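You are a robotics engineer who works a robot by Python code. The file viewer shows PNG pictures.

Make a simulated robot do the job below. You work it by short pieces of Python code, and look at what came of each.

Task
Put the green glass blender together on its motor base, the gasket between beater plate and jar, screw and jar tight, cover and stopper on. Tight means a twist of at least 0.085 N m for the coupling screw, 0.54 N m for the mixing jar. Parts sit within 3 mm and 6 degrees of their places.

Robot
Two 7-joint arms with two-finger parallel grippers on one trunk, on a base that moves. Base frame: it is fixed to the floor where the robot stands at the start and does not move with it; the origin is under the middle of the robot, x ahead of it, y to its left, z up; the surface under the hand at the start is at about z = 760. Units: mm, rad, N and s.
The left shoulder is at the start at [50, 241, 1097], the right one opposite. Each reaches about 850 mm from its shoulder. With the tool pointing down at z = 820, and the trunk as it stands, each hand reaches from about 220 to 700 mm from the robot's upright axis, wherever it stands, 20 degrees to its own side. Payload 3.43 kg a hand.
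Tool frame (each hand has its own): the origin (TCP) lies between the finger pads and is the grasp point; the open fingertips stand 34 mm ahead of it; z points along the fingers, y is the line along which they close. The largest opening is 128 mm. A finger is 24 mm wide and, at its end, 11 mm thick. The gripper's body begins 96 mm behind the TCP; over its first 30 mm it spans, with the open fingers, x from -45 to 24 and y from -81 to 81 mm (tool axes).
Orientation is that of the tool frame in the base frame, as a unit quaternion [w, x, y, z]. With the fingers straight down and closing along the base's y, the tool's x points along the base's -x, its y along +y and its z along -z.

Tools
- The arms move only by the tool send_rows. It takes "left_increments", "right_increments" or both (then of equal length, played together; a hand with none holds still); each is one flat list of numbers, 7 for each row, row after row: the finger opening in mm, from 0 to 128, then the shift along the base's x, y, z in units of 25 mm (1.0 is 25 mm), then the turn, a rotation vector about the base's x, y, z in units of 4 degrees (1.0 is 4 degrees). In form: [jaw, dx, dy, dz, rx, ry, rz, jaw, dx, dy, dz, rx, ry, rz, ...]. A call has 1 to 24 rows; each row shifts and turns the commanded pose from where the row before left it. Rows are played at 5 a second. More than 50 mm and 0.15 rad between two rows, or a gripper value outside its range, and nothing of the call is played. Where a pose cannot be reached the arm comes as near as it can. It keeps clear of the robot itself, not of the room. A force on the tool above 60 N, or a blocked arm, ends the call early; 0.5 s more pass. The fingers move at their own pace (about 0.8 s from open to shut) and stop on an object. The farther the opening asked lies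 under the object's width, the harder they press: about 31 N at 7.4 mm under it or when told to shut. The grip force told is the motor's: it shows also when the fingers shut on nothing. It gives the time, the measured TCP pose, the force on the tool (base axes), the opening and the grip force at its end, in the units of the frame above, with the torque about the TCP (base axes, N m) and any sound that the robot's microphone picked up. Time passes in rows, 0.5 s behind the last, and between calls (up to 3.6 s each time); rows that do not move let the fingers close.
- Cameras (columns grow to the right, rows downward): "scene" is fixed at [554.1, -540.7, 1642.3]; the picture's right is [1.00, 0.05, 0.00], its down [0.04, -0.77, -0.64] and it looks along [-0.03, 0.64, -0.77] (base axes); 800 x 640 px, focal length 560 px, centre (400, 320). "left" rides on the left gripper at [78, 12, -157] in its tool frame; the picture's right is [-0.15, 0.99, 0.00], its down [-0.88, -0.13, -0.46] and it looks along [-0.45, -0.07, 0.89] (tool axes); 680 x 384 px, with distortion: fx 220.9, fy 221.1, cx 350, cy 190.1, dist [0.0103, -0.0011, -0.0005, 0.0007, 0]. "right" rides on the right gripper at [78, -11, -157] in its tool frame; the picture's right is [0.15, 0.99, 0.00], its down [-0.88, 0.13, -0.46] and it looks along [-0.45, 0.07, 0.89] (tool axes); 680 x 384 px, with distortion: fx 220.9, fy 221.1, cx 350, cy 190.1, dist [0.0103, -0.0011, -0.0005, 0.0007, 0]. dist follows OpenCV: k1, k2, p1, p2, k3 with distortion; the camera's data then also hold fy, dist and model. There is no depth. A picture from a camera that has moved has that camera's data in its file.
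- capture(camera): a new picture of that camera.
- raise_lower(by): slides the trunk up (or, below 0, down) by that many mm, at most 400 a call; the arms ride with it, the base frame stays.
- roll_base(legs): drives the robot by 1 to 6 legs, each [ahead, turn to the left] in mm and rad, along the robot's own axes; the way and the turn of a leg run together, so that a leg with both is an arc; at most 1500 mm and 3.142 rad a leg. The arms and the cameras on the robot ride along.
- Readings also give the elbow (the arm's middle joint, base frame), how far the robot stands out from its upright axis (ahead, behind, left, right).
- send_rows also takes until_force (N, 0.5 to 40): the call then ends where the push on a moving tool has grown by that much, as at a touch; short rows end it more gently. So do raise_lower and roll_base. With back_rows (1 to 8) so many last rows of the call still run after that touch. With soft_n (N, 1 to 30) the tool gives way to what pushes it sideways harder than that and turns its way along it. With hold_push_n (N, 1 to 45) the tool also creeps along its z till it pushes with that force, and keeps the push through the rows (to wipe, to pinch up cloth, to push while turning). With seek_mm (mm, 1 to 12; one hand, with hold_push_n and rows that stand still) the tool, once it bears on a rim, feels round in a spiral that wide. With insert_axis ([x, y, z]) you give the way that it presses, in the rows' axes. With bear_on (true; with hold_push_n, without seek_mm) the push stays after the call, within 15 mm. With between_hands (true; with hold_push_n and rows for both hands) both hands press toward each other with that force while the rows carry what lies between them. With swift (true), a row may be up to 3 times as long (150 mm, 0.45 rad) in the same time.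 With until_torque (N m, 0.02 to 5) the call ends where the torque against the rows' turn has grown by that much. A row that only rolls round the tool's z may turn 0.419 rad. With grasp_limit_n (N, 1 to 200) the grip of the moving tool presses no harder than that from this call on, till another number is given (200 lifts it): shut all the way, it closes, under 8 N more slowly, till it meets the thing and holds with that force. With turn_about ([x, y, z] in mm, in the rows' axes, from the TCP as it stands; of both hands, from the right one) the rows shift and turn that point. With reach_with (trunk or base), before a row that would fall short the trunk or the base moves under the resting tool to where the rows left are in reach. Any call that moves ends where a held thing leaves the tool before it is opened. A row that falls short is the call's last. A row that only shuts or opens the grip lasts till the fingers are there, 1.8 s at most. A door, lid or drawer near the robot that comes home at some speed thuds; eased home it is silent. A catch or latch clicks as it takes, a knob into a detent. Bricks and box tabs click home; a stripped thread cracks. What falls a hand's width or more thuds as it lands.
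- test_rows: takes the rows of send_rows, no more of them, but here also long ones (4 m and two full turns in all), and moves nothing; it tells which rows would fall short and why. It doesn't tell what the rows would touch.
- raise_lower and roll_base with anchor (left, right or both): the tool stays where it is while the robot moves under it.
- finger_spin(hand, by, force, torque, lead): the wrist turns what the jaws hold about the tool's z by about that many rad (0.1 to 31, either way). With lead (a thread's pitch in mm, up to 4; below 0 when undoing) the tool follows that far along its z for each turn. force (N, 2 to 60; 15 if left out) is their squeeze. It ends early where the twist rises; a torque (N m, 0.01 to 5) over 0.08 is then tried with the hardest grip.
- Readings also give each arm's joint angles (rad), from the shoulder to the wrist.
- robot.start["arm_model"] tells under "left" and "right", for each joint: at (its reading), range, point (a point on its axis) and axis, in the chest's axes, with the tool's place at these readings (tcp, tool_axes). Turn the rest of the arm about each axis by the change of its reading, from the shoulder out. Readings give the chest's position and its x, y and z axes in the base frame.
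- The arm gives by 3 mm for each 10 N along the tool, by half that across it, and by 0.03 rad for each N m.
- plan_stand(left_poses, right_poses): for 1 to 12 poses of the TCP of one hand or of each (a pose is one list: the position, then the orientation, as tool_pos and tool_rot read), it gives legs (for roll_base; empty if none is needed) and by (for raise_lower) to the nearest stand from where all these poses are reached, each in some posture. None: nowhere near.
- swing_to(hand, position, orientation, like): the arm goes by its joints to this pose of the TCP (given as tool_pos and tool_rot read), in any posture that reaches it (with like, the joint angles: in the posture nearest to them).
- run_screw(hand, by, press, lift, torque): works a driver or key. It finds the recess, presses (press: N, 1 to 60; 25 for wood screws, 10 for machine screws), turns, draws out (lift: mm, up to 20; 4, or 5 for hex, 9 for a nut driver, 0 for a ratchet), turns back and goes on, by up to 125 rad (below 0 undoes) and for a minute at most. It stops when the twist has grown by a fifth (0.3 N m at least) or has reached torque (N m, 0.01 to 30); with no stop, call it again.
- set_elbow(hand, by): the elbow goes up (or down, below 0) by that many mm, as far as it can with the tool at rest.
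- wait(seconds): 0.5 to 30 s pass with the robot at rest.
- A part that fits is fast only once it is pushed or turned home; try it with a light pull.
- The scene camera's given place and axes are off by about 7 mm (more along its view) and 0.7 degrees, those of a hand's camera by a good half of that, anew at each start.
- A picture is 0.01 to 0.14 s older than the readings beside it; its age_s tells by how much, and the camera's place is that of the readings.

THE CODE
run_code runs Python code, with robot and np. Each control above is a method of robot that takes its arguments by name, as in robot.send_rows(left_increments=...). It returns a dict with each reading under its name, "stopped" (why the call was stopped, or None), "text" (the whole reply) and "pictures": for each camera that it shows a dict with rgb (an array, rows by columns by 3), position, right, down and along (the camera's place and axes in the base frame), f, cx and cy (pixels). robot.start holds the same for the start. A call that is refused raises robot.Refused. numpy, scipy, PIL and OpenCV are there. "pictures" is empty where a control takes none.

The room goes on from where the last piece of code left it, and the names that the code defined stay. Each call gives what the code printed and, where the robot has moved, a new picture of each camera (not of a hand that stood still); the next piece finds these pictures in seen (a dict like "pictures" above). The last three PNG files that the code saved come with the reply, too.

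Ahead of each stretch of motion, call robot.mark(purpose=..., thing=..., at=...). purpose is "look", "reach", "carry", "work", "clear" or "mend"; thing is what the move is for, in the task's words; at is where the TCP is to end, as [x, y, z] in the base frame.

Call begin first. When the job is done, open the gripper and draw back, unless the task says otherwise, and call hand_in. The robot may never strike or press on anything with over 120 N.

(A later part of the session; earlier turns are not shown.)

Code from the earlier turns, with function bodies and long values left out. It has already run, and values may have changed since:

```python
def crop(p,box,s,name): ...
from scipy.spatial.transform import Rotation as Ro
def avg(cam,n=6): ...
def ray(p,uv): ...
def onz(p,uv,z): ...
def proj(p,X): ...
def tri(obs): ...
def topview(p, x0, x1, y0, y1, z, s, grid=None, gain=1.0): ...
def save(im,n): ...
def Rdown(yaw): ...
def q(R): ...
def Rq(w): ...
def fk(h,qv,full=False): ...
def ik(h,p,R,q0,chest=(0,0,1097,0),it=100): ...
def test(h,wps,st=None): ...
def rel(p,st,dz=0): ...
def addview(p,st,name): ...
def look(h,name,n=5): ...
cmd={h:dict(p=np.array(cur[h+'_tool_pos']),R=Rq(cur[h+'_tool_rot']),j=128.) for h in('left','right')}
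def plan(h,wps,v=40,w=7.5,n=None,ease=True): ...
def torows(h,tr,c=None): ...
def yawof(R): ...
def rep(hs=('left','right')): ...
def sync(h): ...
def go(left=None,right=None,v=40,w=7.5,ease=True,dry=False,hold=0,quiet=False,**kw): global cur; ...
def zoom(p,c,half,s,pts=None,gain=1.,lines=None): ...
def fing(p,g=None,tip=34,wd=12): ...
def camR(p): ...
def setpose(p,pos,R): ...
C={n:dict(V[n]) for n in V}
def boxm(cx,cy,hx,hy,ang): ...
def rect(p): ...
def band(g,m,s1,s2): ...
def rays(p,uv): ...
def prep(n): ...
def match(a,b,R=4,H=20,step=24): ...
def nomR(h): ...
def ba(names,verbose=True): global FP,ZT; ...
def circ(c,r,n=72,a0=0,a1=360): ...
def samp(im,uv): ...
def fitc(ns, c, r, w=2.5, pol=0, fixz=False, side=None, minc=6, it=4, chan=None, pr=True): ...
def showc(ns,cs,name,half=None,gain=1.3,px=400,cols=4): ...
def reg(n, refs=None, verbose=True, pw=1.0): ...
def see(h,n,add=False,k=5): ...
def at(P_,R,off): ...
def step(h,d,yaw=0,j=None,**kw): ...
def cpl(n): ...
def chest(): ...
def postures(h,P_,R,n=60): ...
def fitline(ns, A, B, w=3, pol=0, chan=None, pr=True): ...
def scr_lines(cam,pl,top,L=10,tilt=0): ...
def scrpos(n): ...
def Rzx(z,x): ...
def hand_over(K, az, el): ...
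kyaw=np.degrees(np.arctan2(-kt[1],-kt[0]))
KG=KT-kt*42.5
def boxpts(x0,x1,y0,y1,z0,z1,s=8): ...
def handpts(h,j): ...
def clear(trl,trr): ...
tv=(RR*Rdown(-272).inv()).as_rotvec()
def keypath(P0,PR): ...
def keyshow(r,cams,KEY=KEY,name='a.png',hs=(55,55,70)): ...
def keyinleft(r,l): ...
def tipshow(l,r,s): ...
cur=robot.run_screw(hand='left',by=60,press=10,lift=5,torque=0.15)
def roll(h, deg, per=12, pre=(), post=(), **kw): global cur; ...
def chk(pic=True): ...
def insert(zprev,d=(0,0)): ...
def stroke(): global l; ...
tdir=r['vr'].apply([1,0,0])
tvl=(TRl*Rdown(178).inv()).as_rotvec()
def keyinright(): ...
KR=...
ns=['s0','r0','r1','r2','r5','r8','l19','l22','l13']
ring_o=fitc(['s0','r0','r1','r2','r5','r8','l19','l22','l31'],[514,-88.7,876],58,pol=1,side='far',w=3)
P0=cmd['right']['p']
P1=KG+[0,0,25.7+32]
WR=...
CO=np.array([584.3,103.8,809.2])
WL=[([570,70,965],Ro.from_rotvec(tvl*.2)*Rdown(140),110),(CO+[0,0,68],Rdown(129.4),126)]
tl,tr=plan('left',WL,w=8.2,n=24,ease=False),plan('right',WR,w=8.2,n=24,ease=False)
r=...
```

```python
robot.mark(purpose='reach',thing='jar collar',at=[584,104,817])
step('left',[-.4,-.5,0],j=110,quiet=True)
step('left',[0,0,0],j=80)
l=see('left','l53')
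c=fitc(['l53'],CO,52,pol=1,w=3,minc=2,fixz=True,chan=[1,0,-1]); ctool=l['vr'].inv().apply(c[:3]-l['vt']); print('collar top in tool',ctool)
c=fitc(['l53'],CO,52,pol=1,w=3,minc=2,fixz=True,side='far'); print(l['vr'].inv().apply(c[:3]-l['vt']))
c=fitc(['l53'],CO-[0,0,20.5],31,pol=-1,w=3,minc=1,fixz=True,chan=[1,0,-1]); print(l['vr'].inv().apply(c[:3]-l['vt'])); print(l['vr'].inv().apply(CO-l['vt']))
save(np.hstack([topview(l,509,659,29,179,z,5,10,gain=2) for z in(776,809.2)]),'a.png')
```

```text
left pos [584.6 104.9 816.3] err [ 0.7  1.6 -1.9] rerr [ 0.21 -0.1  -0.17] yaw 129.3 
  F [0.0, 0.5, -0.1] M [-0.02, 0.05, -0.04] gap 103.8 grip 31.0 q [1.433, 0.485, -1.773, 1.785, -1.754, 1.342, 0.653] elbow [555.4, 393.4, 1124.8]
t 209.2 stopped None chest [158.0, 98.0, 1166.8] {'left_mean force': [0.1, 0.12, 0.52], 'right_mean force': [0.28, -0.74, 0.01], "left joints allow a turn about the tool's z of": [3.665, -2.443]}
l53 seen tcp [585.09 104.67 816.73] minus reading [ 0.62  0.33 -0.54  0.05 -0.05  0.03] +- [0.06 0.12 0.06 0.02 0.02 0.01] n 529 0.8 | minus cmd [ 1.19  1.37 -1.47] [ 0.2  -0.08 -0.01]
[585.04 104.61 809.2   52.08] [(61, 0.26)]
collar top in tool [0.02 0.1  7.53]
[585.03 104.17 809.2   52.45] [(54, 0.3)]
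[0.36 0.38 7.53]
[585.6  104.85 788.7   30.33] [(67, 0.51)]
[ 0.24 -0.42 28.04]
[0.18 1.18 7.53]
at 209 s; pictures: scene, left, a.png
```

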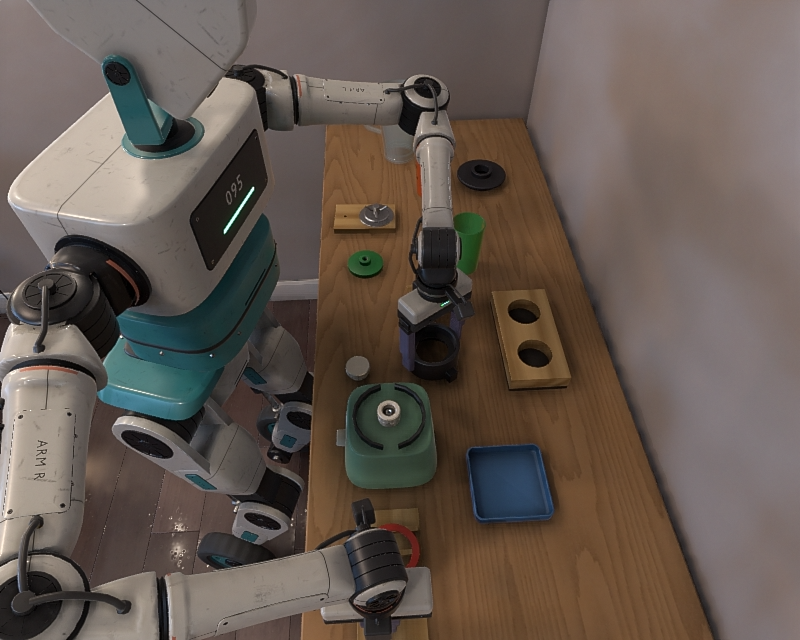

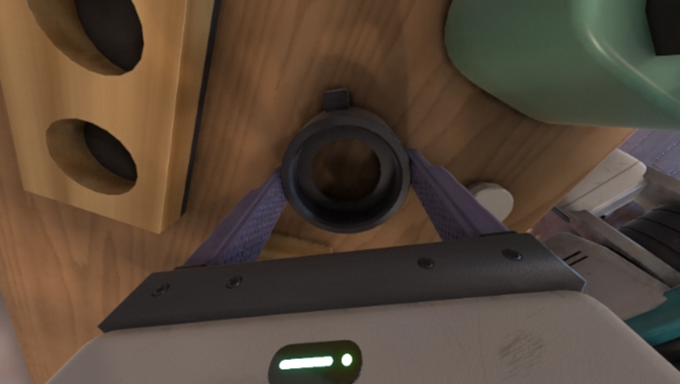

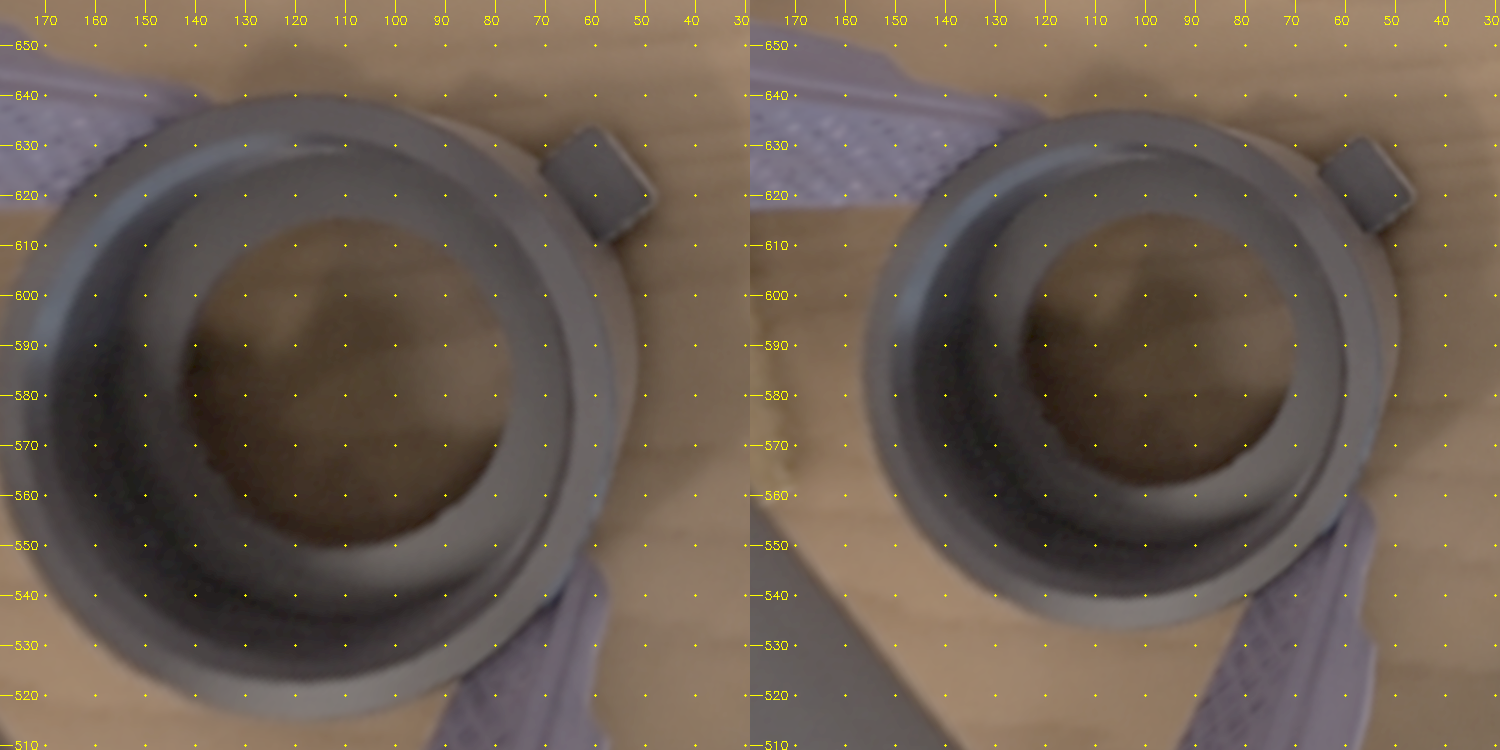

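```python
robot.mark(purpose='carry',thing='jar collar',at=[514,-89,921])
AX=np.array([514.1,-88.7,0])
WL=[([583,100,905],),([575,75,950],Rdown(125)),([556,25,970],Rdown(116)),([520,-72,966],Rdown(98)),(AX+[0,0,952],Rdown(96)),(AX+[0,0,938],)]
if go(left=WL,dry=True):
    go(left=WL,v=30,hold=2); l=see('left','l54')
    z=l['vt'][2]
    c=fitc(['l54'],l['vt']-[0,0,7.5],52,pol=1,w=3,minc=2,fixz=True,side='far'); print(l['vr'].inv().apply(c[:3]-l['vt']))
    print('bottom - axis',l['vt']+l['vr'].apply([.15,.1,56])-AX)
    save(topview(l,434,594,-169,-9,880,6,10,gain=1.8),'a.png')
```

```text
11 rows: every row is in reach
left pos [516.1 -87.3 936.8] err [ 2.   1.4 -1.2] rerr [ 0.27 -0.55 -0.16] yaw 95.8 
  F [-1.7, -0.2, -0.8] M [0.02, 0.04, 0.05] gap 103.8 grip 30.6 q [1.613, -0.11, -1.599, 1.424, -1.532, 1.55, 0.265] elbow [546.1, 207.8, 1178.9]
t 212.6 stopped None chest [158.0, 97.9, 1166.8] {'left_mean force': [0.0, -0.04, -1.33], 'right_mean force': [0.03, 0.1, -0.09], "left joints allow a turn about the tool's z of": [3.142, -2.793]}
l54 seen tcp [516.56 -86.85 937.14] minus reading [ 0.42  0.48 -0.17 -0.02  0.04 -0.03] +- [0.07 0.14 0.11 0.02 0.02 0.02] n 440 0.57 | minus cmd [ 2.46  1.85 -0.86] [ 0.25 -0.43 -0.17]
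[516.87 -86.71 929.64  51.92] [(53, 0.13)]
[-0.08 -0.27  7.5 ]
bottom - axis [  2.8    1.94 881.14]
at 213 s; pictures: scene, left, a.png
```

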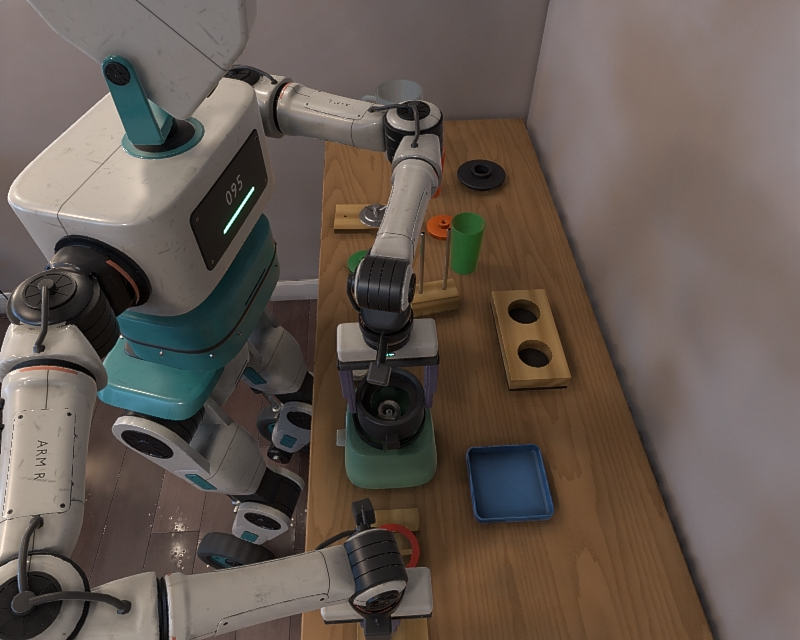

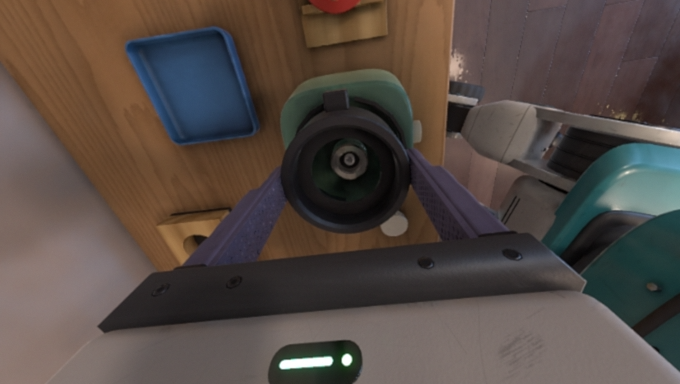

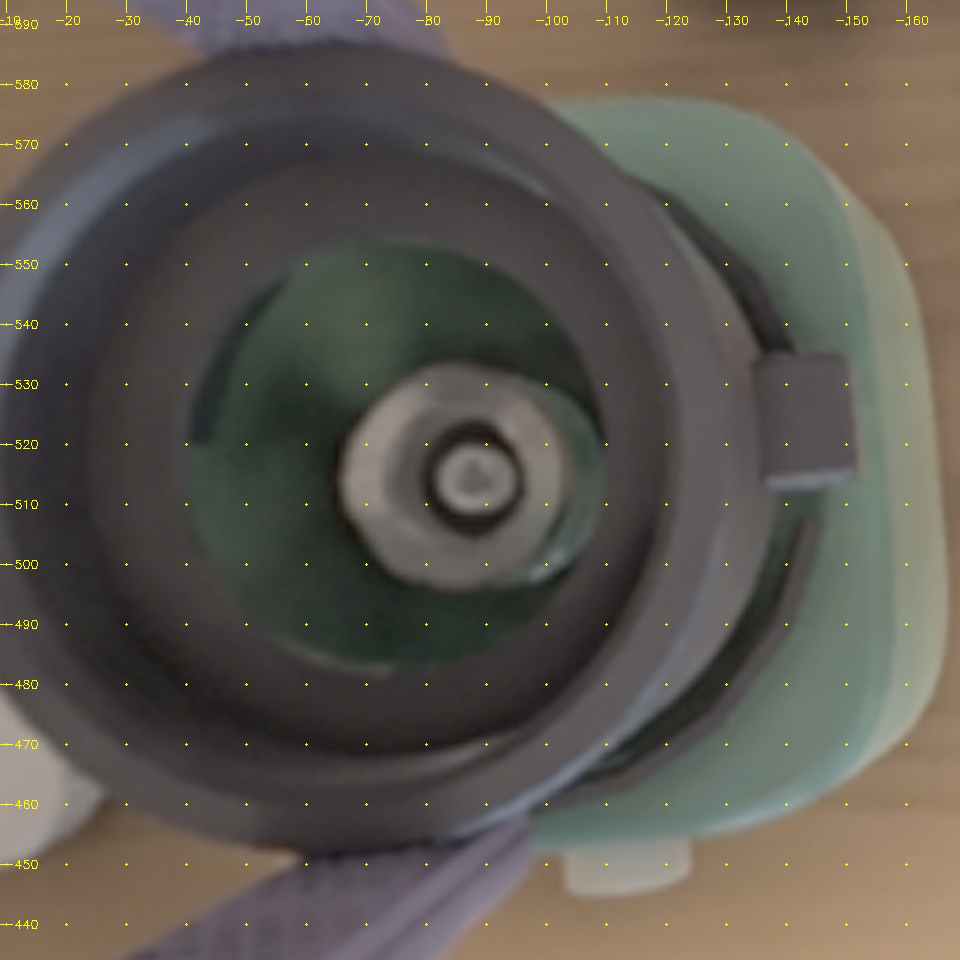

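```python
def adopt(h,p,k=.9,kr=.8):
    cmd[h]['p']=cmd[h]['p']+(p['vt']-cmd[h]['p'])*k
    cmd[h]['R']=Ro.from_rotvec((p['vr']*cmd[h]['R'].inv()).as_rotvec()*kr)*cmd[h]['R']
adopt('left',l,1.0)
go(left=[(AX+[-.1,0,935.5],Rdown(95.8))],hold=2,quiet=True)
l=see('left','l55'); d=l['vt']+l['vr'].apply([0,0,56])-AX; print('bottom - axis',d)
if np.hypot(*d[:2])<1.3:
    P0=cmd['left']['p']-[d[0]*.7,d[1]*.7,0]
    go(left=[(P0-[0,0,2],),(P0-[0,0,19],)],v=3,ease=False,until_force=7)
    l=see('left','l56'); d=l['vt']+l['vr'].apply([0,0,56])-AX; print('bottom - axis',d); cmd['left']['p'][2]=l['vt'][2]
save(topview(l,434,594,-169,-9,879,6,10,gain=1.8),'a.png')
```

```text
l55 seen tcp [513.15 -89.47 935.49] minus reading [ 0.73  0.19  0.25 -0.03 -0.02 -0.06] +- [0.06 0.13 0.1  0.02 0.02 0.01] n 459 0.6 | minus cmd [-0.85 -0.77 -0.01] [-0.26  0.13  0.03]
bottom - axis [ -1.08  -1.03 879.49]
at 214 s; pictures: scene, left, a.png
```

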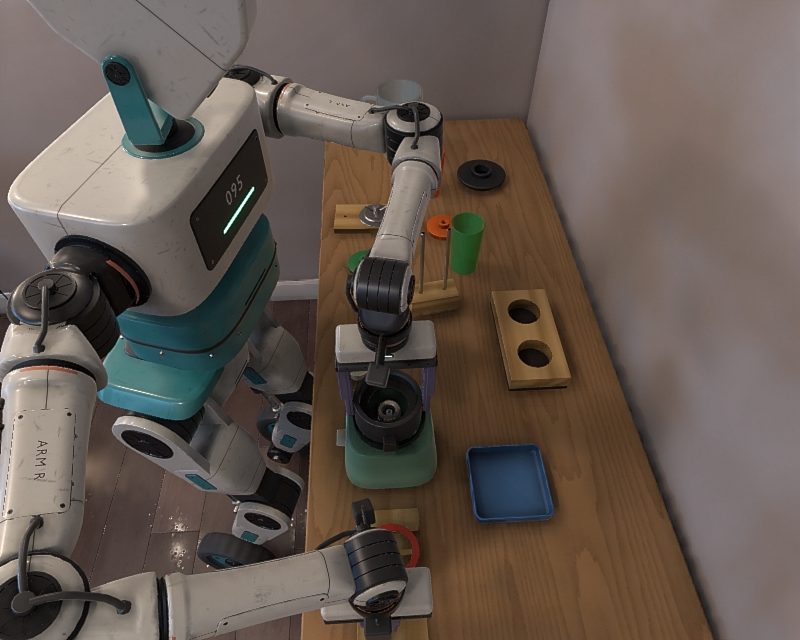

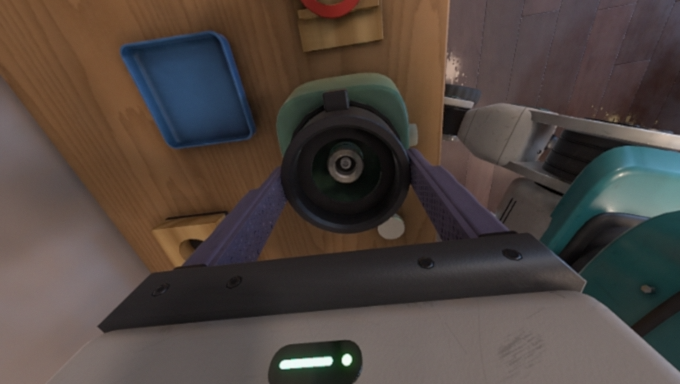

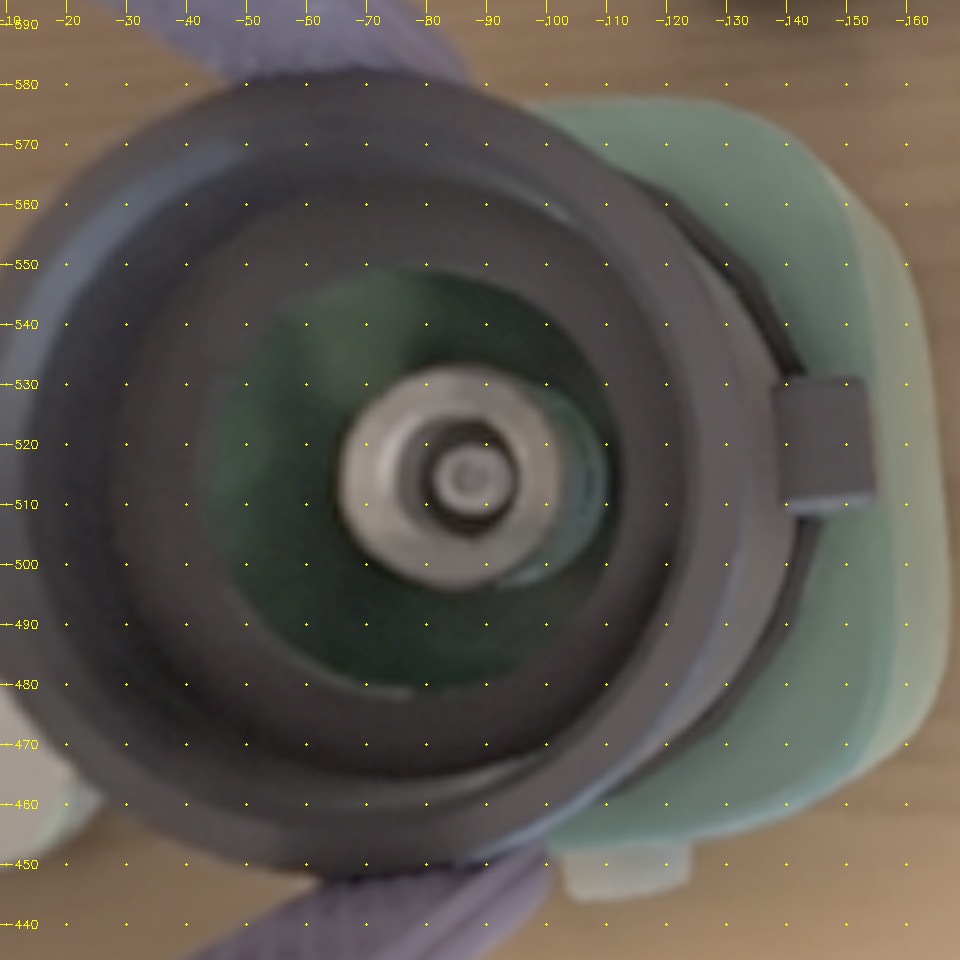

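```python
P0=cmd['left']['p']+[.6,.7,0]
go(left=[(P0-[0,0,1],),(P0-[0,0,19],)],v=3,ease=False,until_force=7)
l=see('left','l56'); d=l['vt']+l['vr'].apply([0,0,56])-AX; print('bottom - axis',d); cmd['left']['p'][2]=l['vt'][2]
save(topview(l,434,594,-169,-9,879,6,10,gain=1.8),'a.png')
```

```text
left pos [514.8 -88.7 929.7] err [ 0.2 -0.7 13.2] rerr [ 0.   -0.    0.04] yaw 95.8 
  F [0.7, 2.5, -0.3] M [0.1, -0.02, 0.01] gap 103.8 grip 30.9 q [1.597, -0.113, -1.607, 1.422, -1.539, 1.536, 0.267] elbow [545.3, 211.3, 1174.5]
t 215.0 stopped stopped in row 5 (left hand): the force on the tool changed by as much as was asked; the commanded pose now lies on the row's line, as far along as the tool got chest [158.2, 98.2, 1166.8] {"left joints allow a turn about the tool's z of": [3.142, -2.793], 'stopped in row 5 (left hand)': "the force on the tool changed by as much as was asked; the commanded pose now lies on the row's line, as far along as the tool got"}
l56 seen tcp [514.09 -88.56 929.9 ] minus reading [-0.59  0.28  0.39 -0.07 -0.02  0.02] +- [0.06 0.13 0.1  0.02 0.02 0.02] n 445 0.59 | minus cmd [-0.51 -0.56 13.4 ] [-0.05 -0.    0.08]
bottom - axis [ -0.     0.09 873.9 ]
at 215 s; pictures: scene, left, a.png
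```

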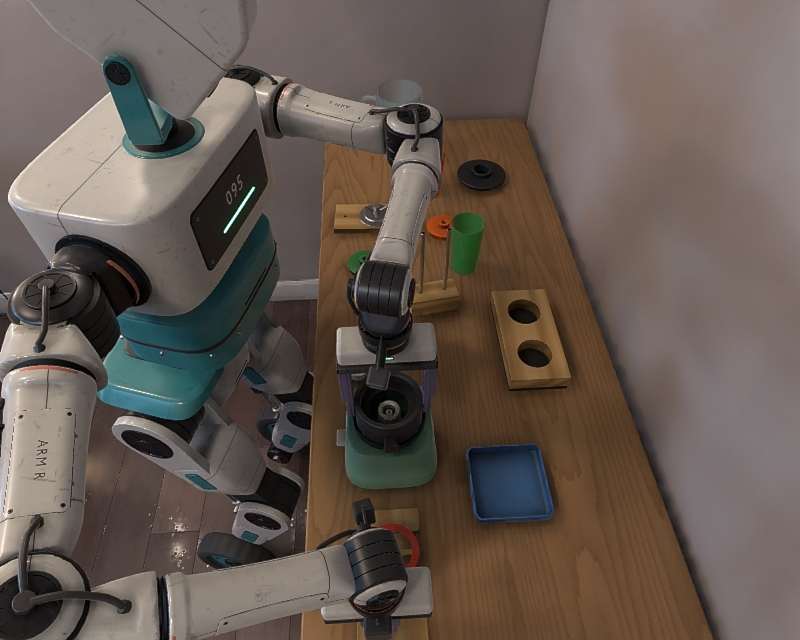

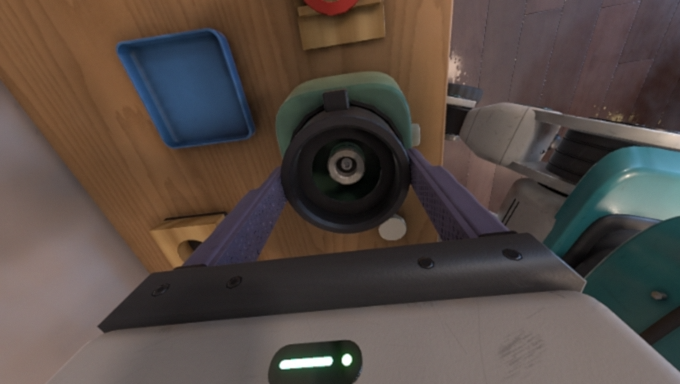

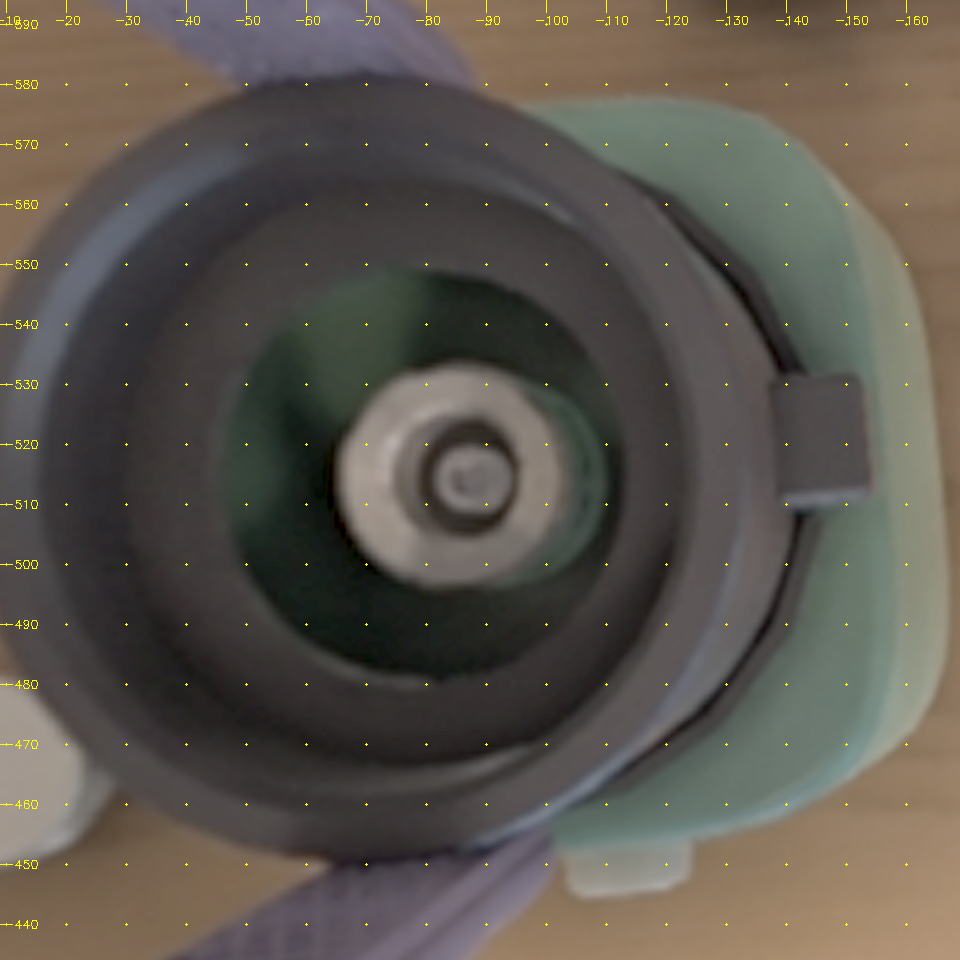

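```python
robot.mark(purpose='work',thing='jar collar',at=[514,-89,921])
step('left',[0,0,0],hold=4,hold_push_n=20)
l=see('left','l57'); d=l['vt']+l['vr'].apply([0,0,56])-AX; print('bottom - axis',d)
c=fitc(['l57'],l['vt']-[0,0,7.5],52,pol=1,w=3,minc=2,fixz=True,side='far'); print(l['vr'].inv().apply(c[:3]-l['vt']))
```

```text
left pos [514.7 -88.8 921.5] err [ 0.1 -0.8 -8.4] rerr [-0.08 -0.09  0.04] yaw 95.8 
  F [2.2, 4.3, 19.5] M [0.26, -0.04, -0.05] gap 103.8 grip 31.0 q [1.583, -0.119, -1.62, 1.415, -1.552, 1.524, 0.265] elbow [542.0, 208.1, 1169.0]
t 216.2 stopped None chest [156.5, 98.9, 1168.9] {'left_mean force': [1.87, 3.27, 10.44], 'right_mean force': [0.12, -0.02, -0.32], "left joints allow a turn about the tool's z of": [3.142, -2.618]}
l57 seen tcp [513.7  -88.7  921.88] minus reading [-0.58  0.18 -0.34  0.   -0.02  0.02] +- [0.06 0.15 0.11 0.02 0.02 0.02] n 424 0.58 | minus cmd [-0.9  -0.7  -8.02] [ 0.05 -0.08  0.06]
bottom - axis [ -0.32   0.06 865.88]
[513.85 -88.8  914.38  51.98] [(53, 0.25)]
[ 0.12 -0.13  7.5 ]
at 216 s; pictures: scene, left
```

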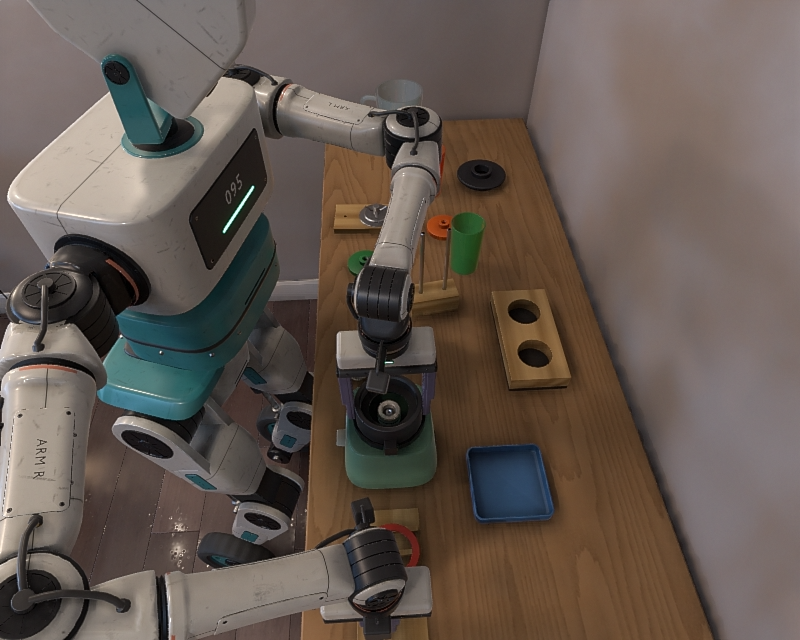

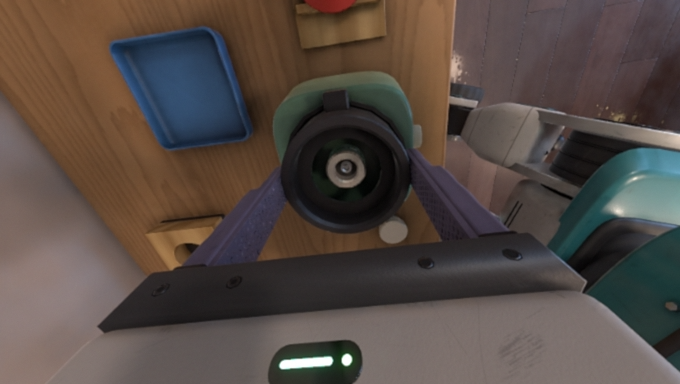

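```python
robot.mark(purpose='clear',thing='jar collar',at=[514,-89,965])
cmd['left']['p'][2]=l['vt'][2]-8
go(left=[(cmd['left']['p']+[0,0,8],None,124)],quiet=True)
rep(['left']); l=see('left','l58')
hub=fitc(['r1','l1','l2','l3','l4','l7'],[452,510.2,806.5],7.8,pol=-1,w=1.5,minc=2,side='far')
bt=fitc(['s0','r0','r1','l1','l2','l7'],[452,510.2,779],41.5,pol=1,chan=[1,.3,-1.5],side='far')
save(np.vstack([np.hstack([topview(C[n],407,497,465,555,z,6,10,gain=1.2) for n in['l1','l2','l4']]) for z in(790,800)]),'a.png')
save(np.hstack([zoom(C[n],proj(C[n],[452,510,790])[0],hh,280/hh,gain=1.5)[:560,:560] for n,hh in[('s0',20),('r0',20),('r21',10)]]),'b.png')
```

```text
left pos [513.5 -90.7 920.9] err [-1.1  -2.7  -0.98] rerr [ 0.09 -0.08  0.04] yaw 95.8 
  F [0.0, -0.5, 0.5] M [-0.02, -0.04, 0.01] gap 123.6 grip 0.0 q [1.585, -0.12, -1.621, 1.417, -1.55, 1.522, 0.267] elbow [541.5, 204.9, 1172.3]
t 217.0 stopped None chest [158.2, 97.6, 1168.6] {"left joints allow a turn about the tool's z of": [3.142, -2.793]}
l58 seen tcp [513.49 -90.1  920.82] minus reading [ 0.44  0.22 -0.21  0.    0.   -0.04] +- [0.06 0.13 0.09 0.02 0.01 0.02] n 434 0.61 | minus cmd [-1.11 -2.1  -1.07] [ 0.06 -0.06 -0.  ]
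[452.17 510.05 807.86   7.24] [(37, 0.13), (37, 0.26), (37, 0.18), (37, 0.23), (38, 0.14), (37, 0.2)]
[452.23 509.89 780.68  40.87] [(37, 0.48), (38, 0.29), (38, 0.28), (44, 0.2), (33, 0.15), (41, 0.27)]
at 217 s; pictures: scene, left, a.png, b.png
```

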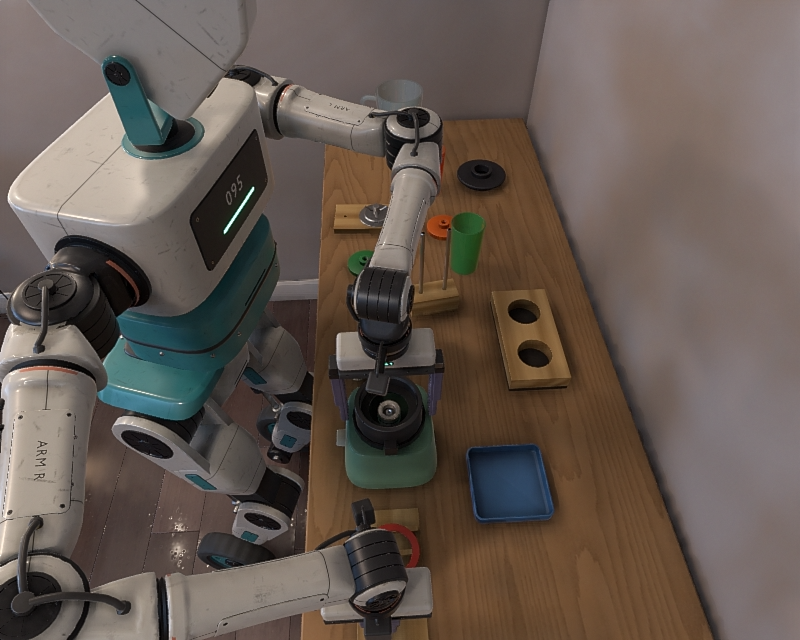

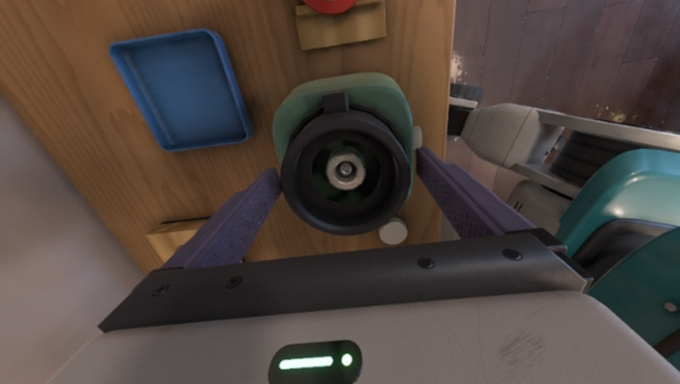

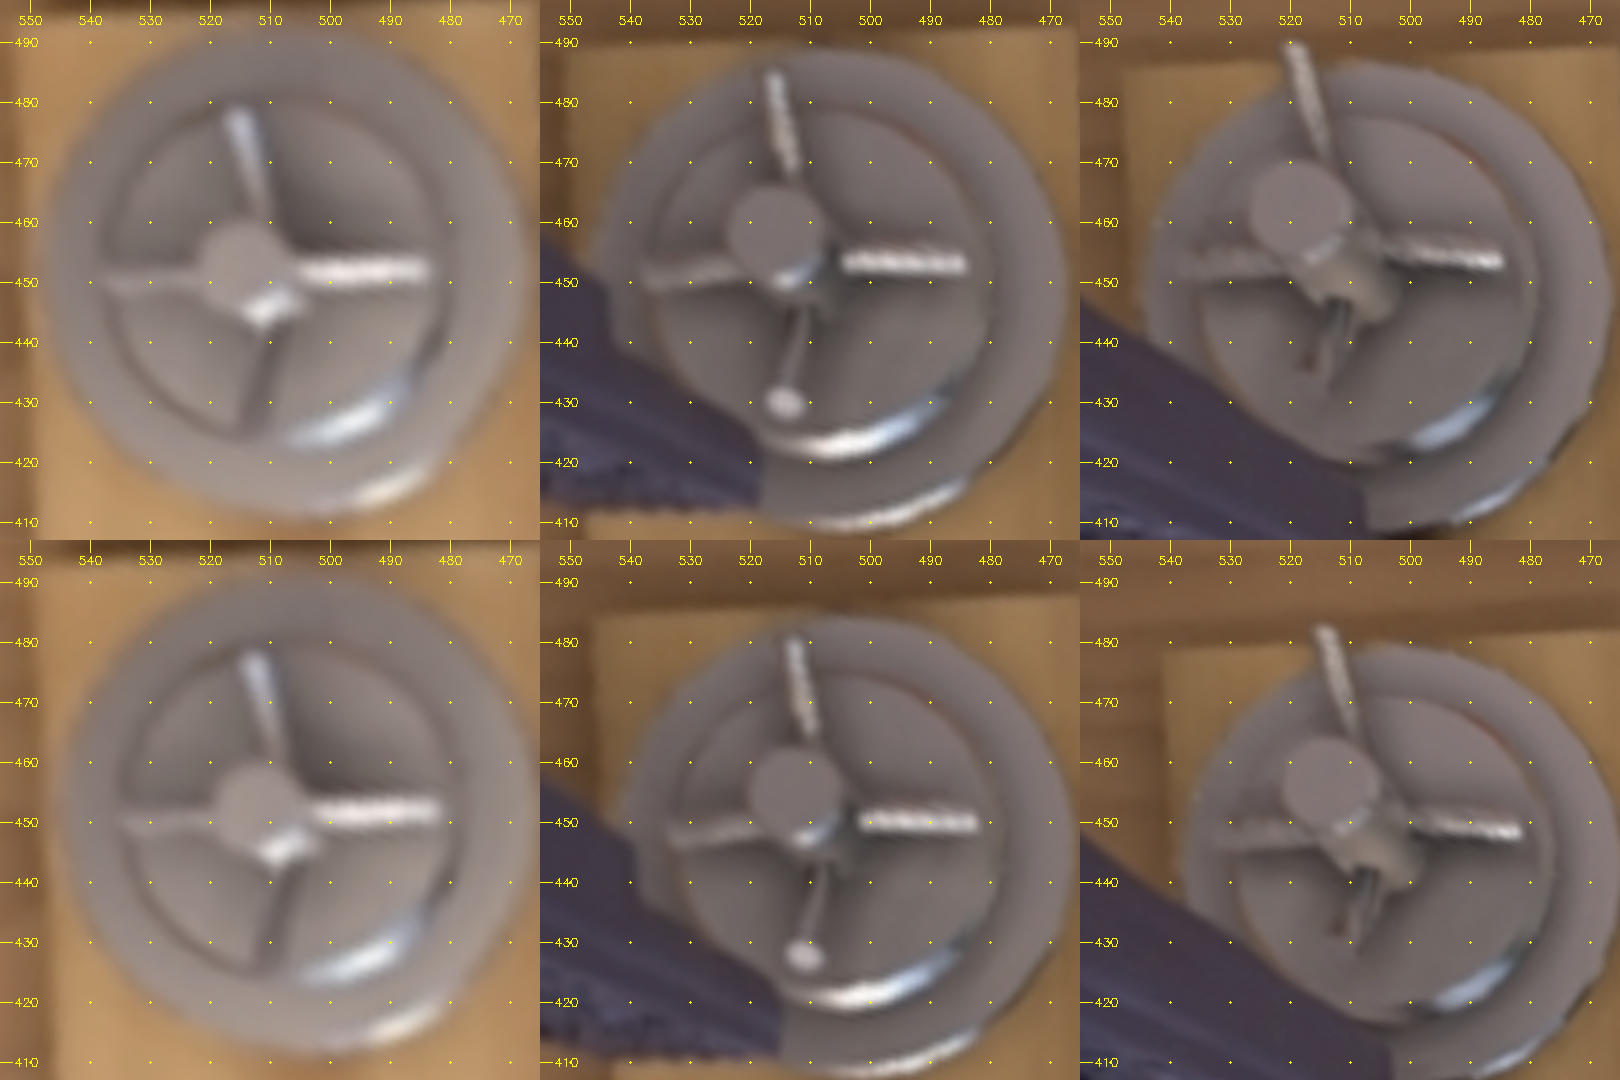

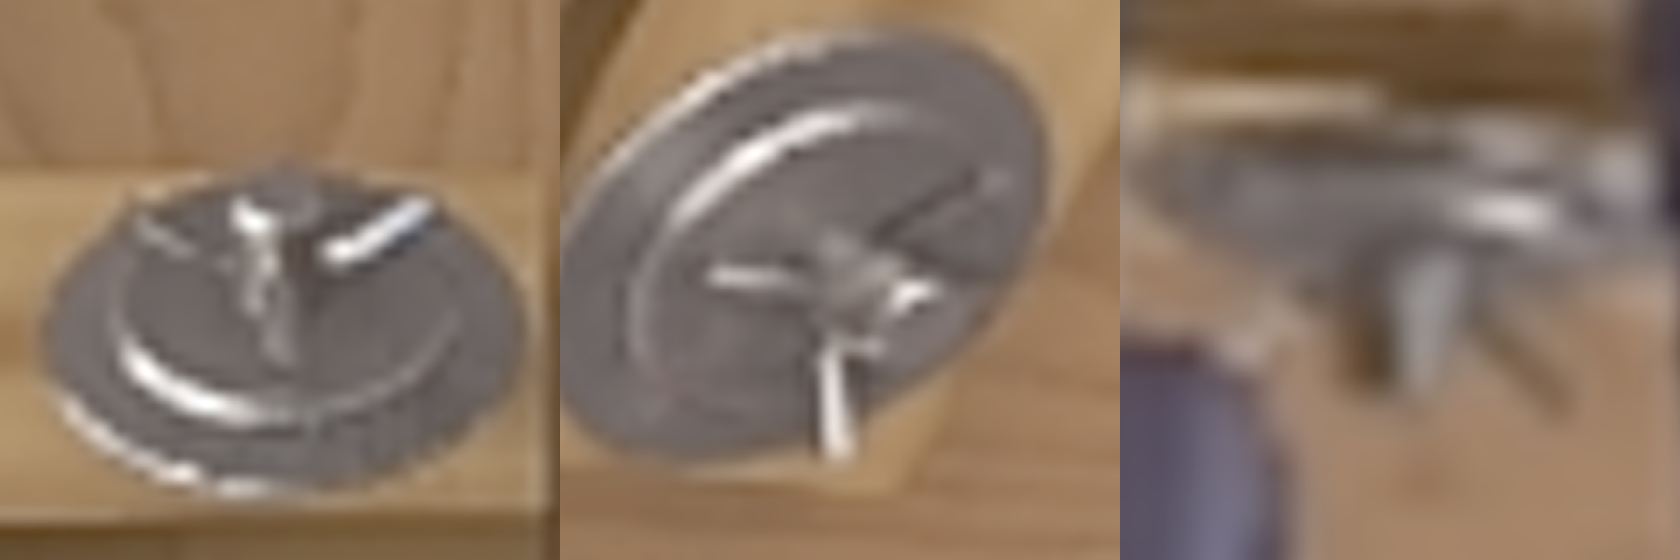

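```python
gas=fitc(['s0','r0','r1','r2','r5','r10','l19','r13'],[525.6,-266.7,776],42.3,pol=-1,chan=[1,-1.4,0],w=2,side='far')
gasb=fitc(['s0','r0','r1','r2','r5','r10','l19','r13','l13'],[525.6,-266.7,774],42.3,pol=-1,chan=[1,-1.4,0],w=2,side='near')
adopt('left',l,.7); adopt('right',C['r53'],.6)
HB=np.array([452.15,510.1,807.3]); GS=np.array([gas[0],gas[1],776.])
Pl=cmd['left']['p'];Pr=cmd['right']['p']
WL=[(Pl+[0,0,40],),([512,-50,995],Rdown(104),100),([505,240,1025],Rdown(140),40),([510,390,1000],Rdown(160),34),([462,500,910],Rdown(180)),(HB+[0,0,55],Rdown(182),30)]
WR=[(Pr+[0,0,35],),([520,-320,860],Rdown(-125),50),(GS+[0,0,65],Rdown(-174.5),100)]
tl=plan('left',WL,v=42);tr=plan('right',WR,n=len(tl),v=42); print(len(tl),clear(tl,tr))
if go(left=WL,right=WR,v=42,dry=True):
    robot.mark(purpose='reach',thing='beater plate',at=[452,510,831])
    go(left=WL,right=WR,v=42)
    l=see('left','l59',True);r=see('right','r59',True)
    fitc(['l59'],HB,7.6,pol=-1,w=1.5,minc=2,side='far',fixz=True); fitc(['r59'],GS,42.3,pol=-1,chan=[1,-1.4,0],w=2,fixz=True)
    save(np.hstack([topview(l,407,497,465,555,z,8,10,gain=1.3) for z in(793,807)]),'a.png')
```

```text
[ 525.14 -266.8   776.36   41.9 ] [(39, 0.2), (24, 0.18), (39, 0.2), (40, 0.15), (40, 0.17), (41, 0.26), (22, 0.11), (58, 0.23)]
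[ 525.24 -266.91  774.25   41.93] [(33, 0.26), (22, 0.23), (33, 0.24), (32, 0.15), (32, 0.19), (26, 0.21), (26, 0.22), (34, 0.31)]
20 [ 89.  94. 124. 151. 178. 208. 241. 276. 314. 354. 396. 438. 481. 519. 543. 565. 589. 611. 615. 617.]
20 rows: every row is in reach
left pos [450.5 509.4 858.6] err [-1.65 -0.7  -3.7 ] rerr [-0.34 -0.01 -0.17] yaw -178.2 
  F [0.4, 0.5, 0.3] M [0.0, -0.02, 0.0] gap 30.6 grip 0.1 q [1.508, 2.063, -1.826, 2.323, -1.761, 1.323, 0.513] elbow [181.3, 627.2, 1171.0]
right pos [ 524.4 -267.7  840.4] err [-0.74 -0.9  -0.6 ] rerr [ 0.01 -0.11  0.  ] yaw -174.5 
  F [0.2, -0.3, 0.4] M [0.0, 0.01, -0.04] gap 98.6 grip 0.0 q [1.503, 1.014, -1.784, 1.864, -1.686, 1.323, 0.569] elbow [287.3, -430.9, 1154.1]
t 221.5 stopped None chest [157.8, 98.6, 1168.7] {"left joints allow a turn about the tool's z of": [3.491, -2.443], "right joints allow a turn about the tool's z of": [2.443, -3.491]}
l59 seen tcp [450.24 509.54 859.45] minus reading [-0.15  0.66  0.18  0.01 -0.01  0.06] +- [0.08 0.08 0.06 0.01 0.04 0.01] n 804 0.67 | minus cmd [-1.91 -0.56 -2.85] [-0.32 -0.02 -0.  ]
r59 seen tcp [ 525.22 -266.91  840.61] minus reading [ 0.5   0.76  0.15 -0.    0.13  0.08] +- [0.13 0.12 0.1  0.06 0.07 0.02] n 312 0.56 | minus cmd [ 0.08 -0.11 -0.39] [-0.01  0.08  0.12]
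[451.66 510.42 807.3    6.44] [(38, 0.11)]
[ 525.23 -266.82  776.     42.06] [(72, 0.18)]
at 221 s; pictures: scene, right, left, a.png
```

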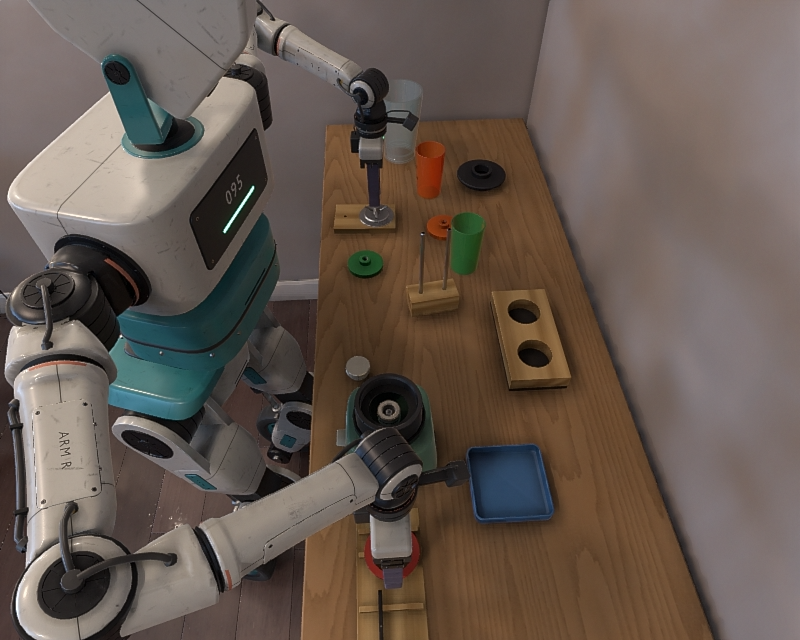

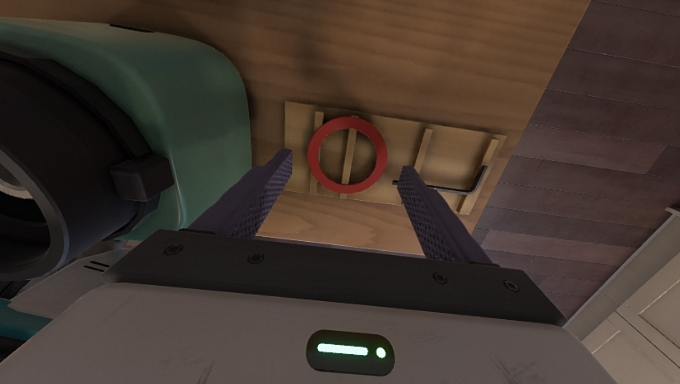

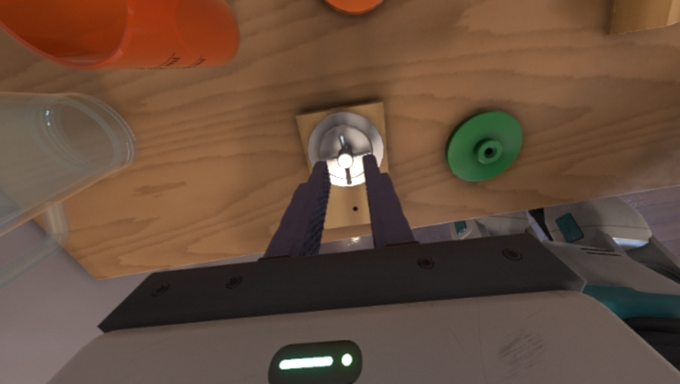

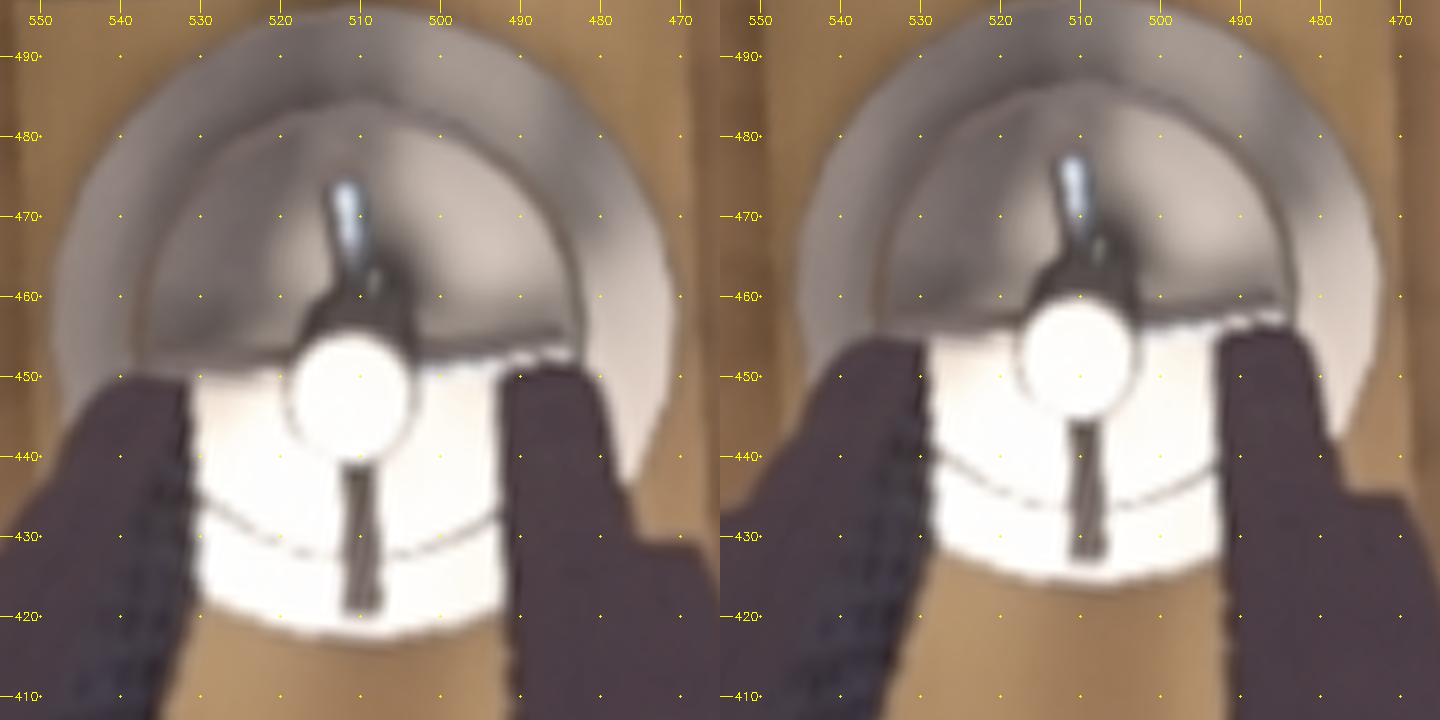

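```python
adopt('left',l,.7); GS=np.array([525.2,-266.8,776.3])
go(left=[(HB+[0,0,25],Rdown(182),26)],right=[(GS+[0,0,30],Rdown(-174.5),95)],v=12,hold=1)
l=see('left','l60');r=see('right','r60')
print(l['vr'].inv().apply(HB-l['vt']),r['vr'].inv().apply(GS-r['vt']))
```

```text
left pos [452.2 511.3 832.7] err [0.05 1.2  0.4 ] rerr [ 0.11  0.12 -0.05] yaw -178.1 
  F [1.5, 0.1, -0.1] M [0.02, 0.01, 0.01] gap 27.4 grip 0.1 q [1.501, 2.026, -1.923, 2.292, -1.834, 1.244, 0.538] elbow [195.7, 627.9, 1168.7]
right pos [ 524.6 -266.6  805.6] err [-0.6  0.2 -0.7] rerr [0.   0.   0.12] yaw -174.4 
  F [0.7, -0.5, 0.4] M [-0.03, -0.01, 0.0] gap 95.6 grip 0.1 q [1.435, 0.991, -1.806, 1.826, -1.737, 1.253, 0.569] elbow [288.9, -429.1, 1136.8]
t 222.9 stopped None chest [157.8, 98.5, 1168.3] {"left joints allow a turn about the tool's z of": [3.491, -2.443], "right joints allow a turn about the tool's z of": [2.443, -3.491]}
l60 seen tcp [450.48 511.22 832.35] minus reading [-0.78  0.03 -0.27  0.08 -0.06  0.01] +- [0.04 0.06 0.03 0.01 0.03 0.01] n 914 0.68 | minus cmd [-1.67  1.12  0.05] [ 0.22  0.04 -0.04]
r60 seen tcp [ 524.13 -267.27  805.61] minus reading [ 0.04 -0.55  0.02 -0.02  0.    0.04] +- [0.09 0.11 0.09 0.06 0.07 0.02] n 274 0.59 | minus cmd [-1.07 -0.47 -0.69] [-0.02 -0.    0.2 ]
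[ 1.64  1.27 25.05] [ 1.11 -0.37 29.31]
at 223 s; pictures: scene, right, left
```

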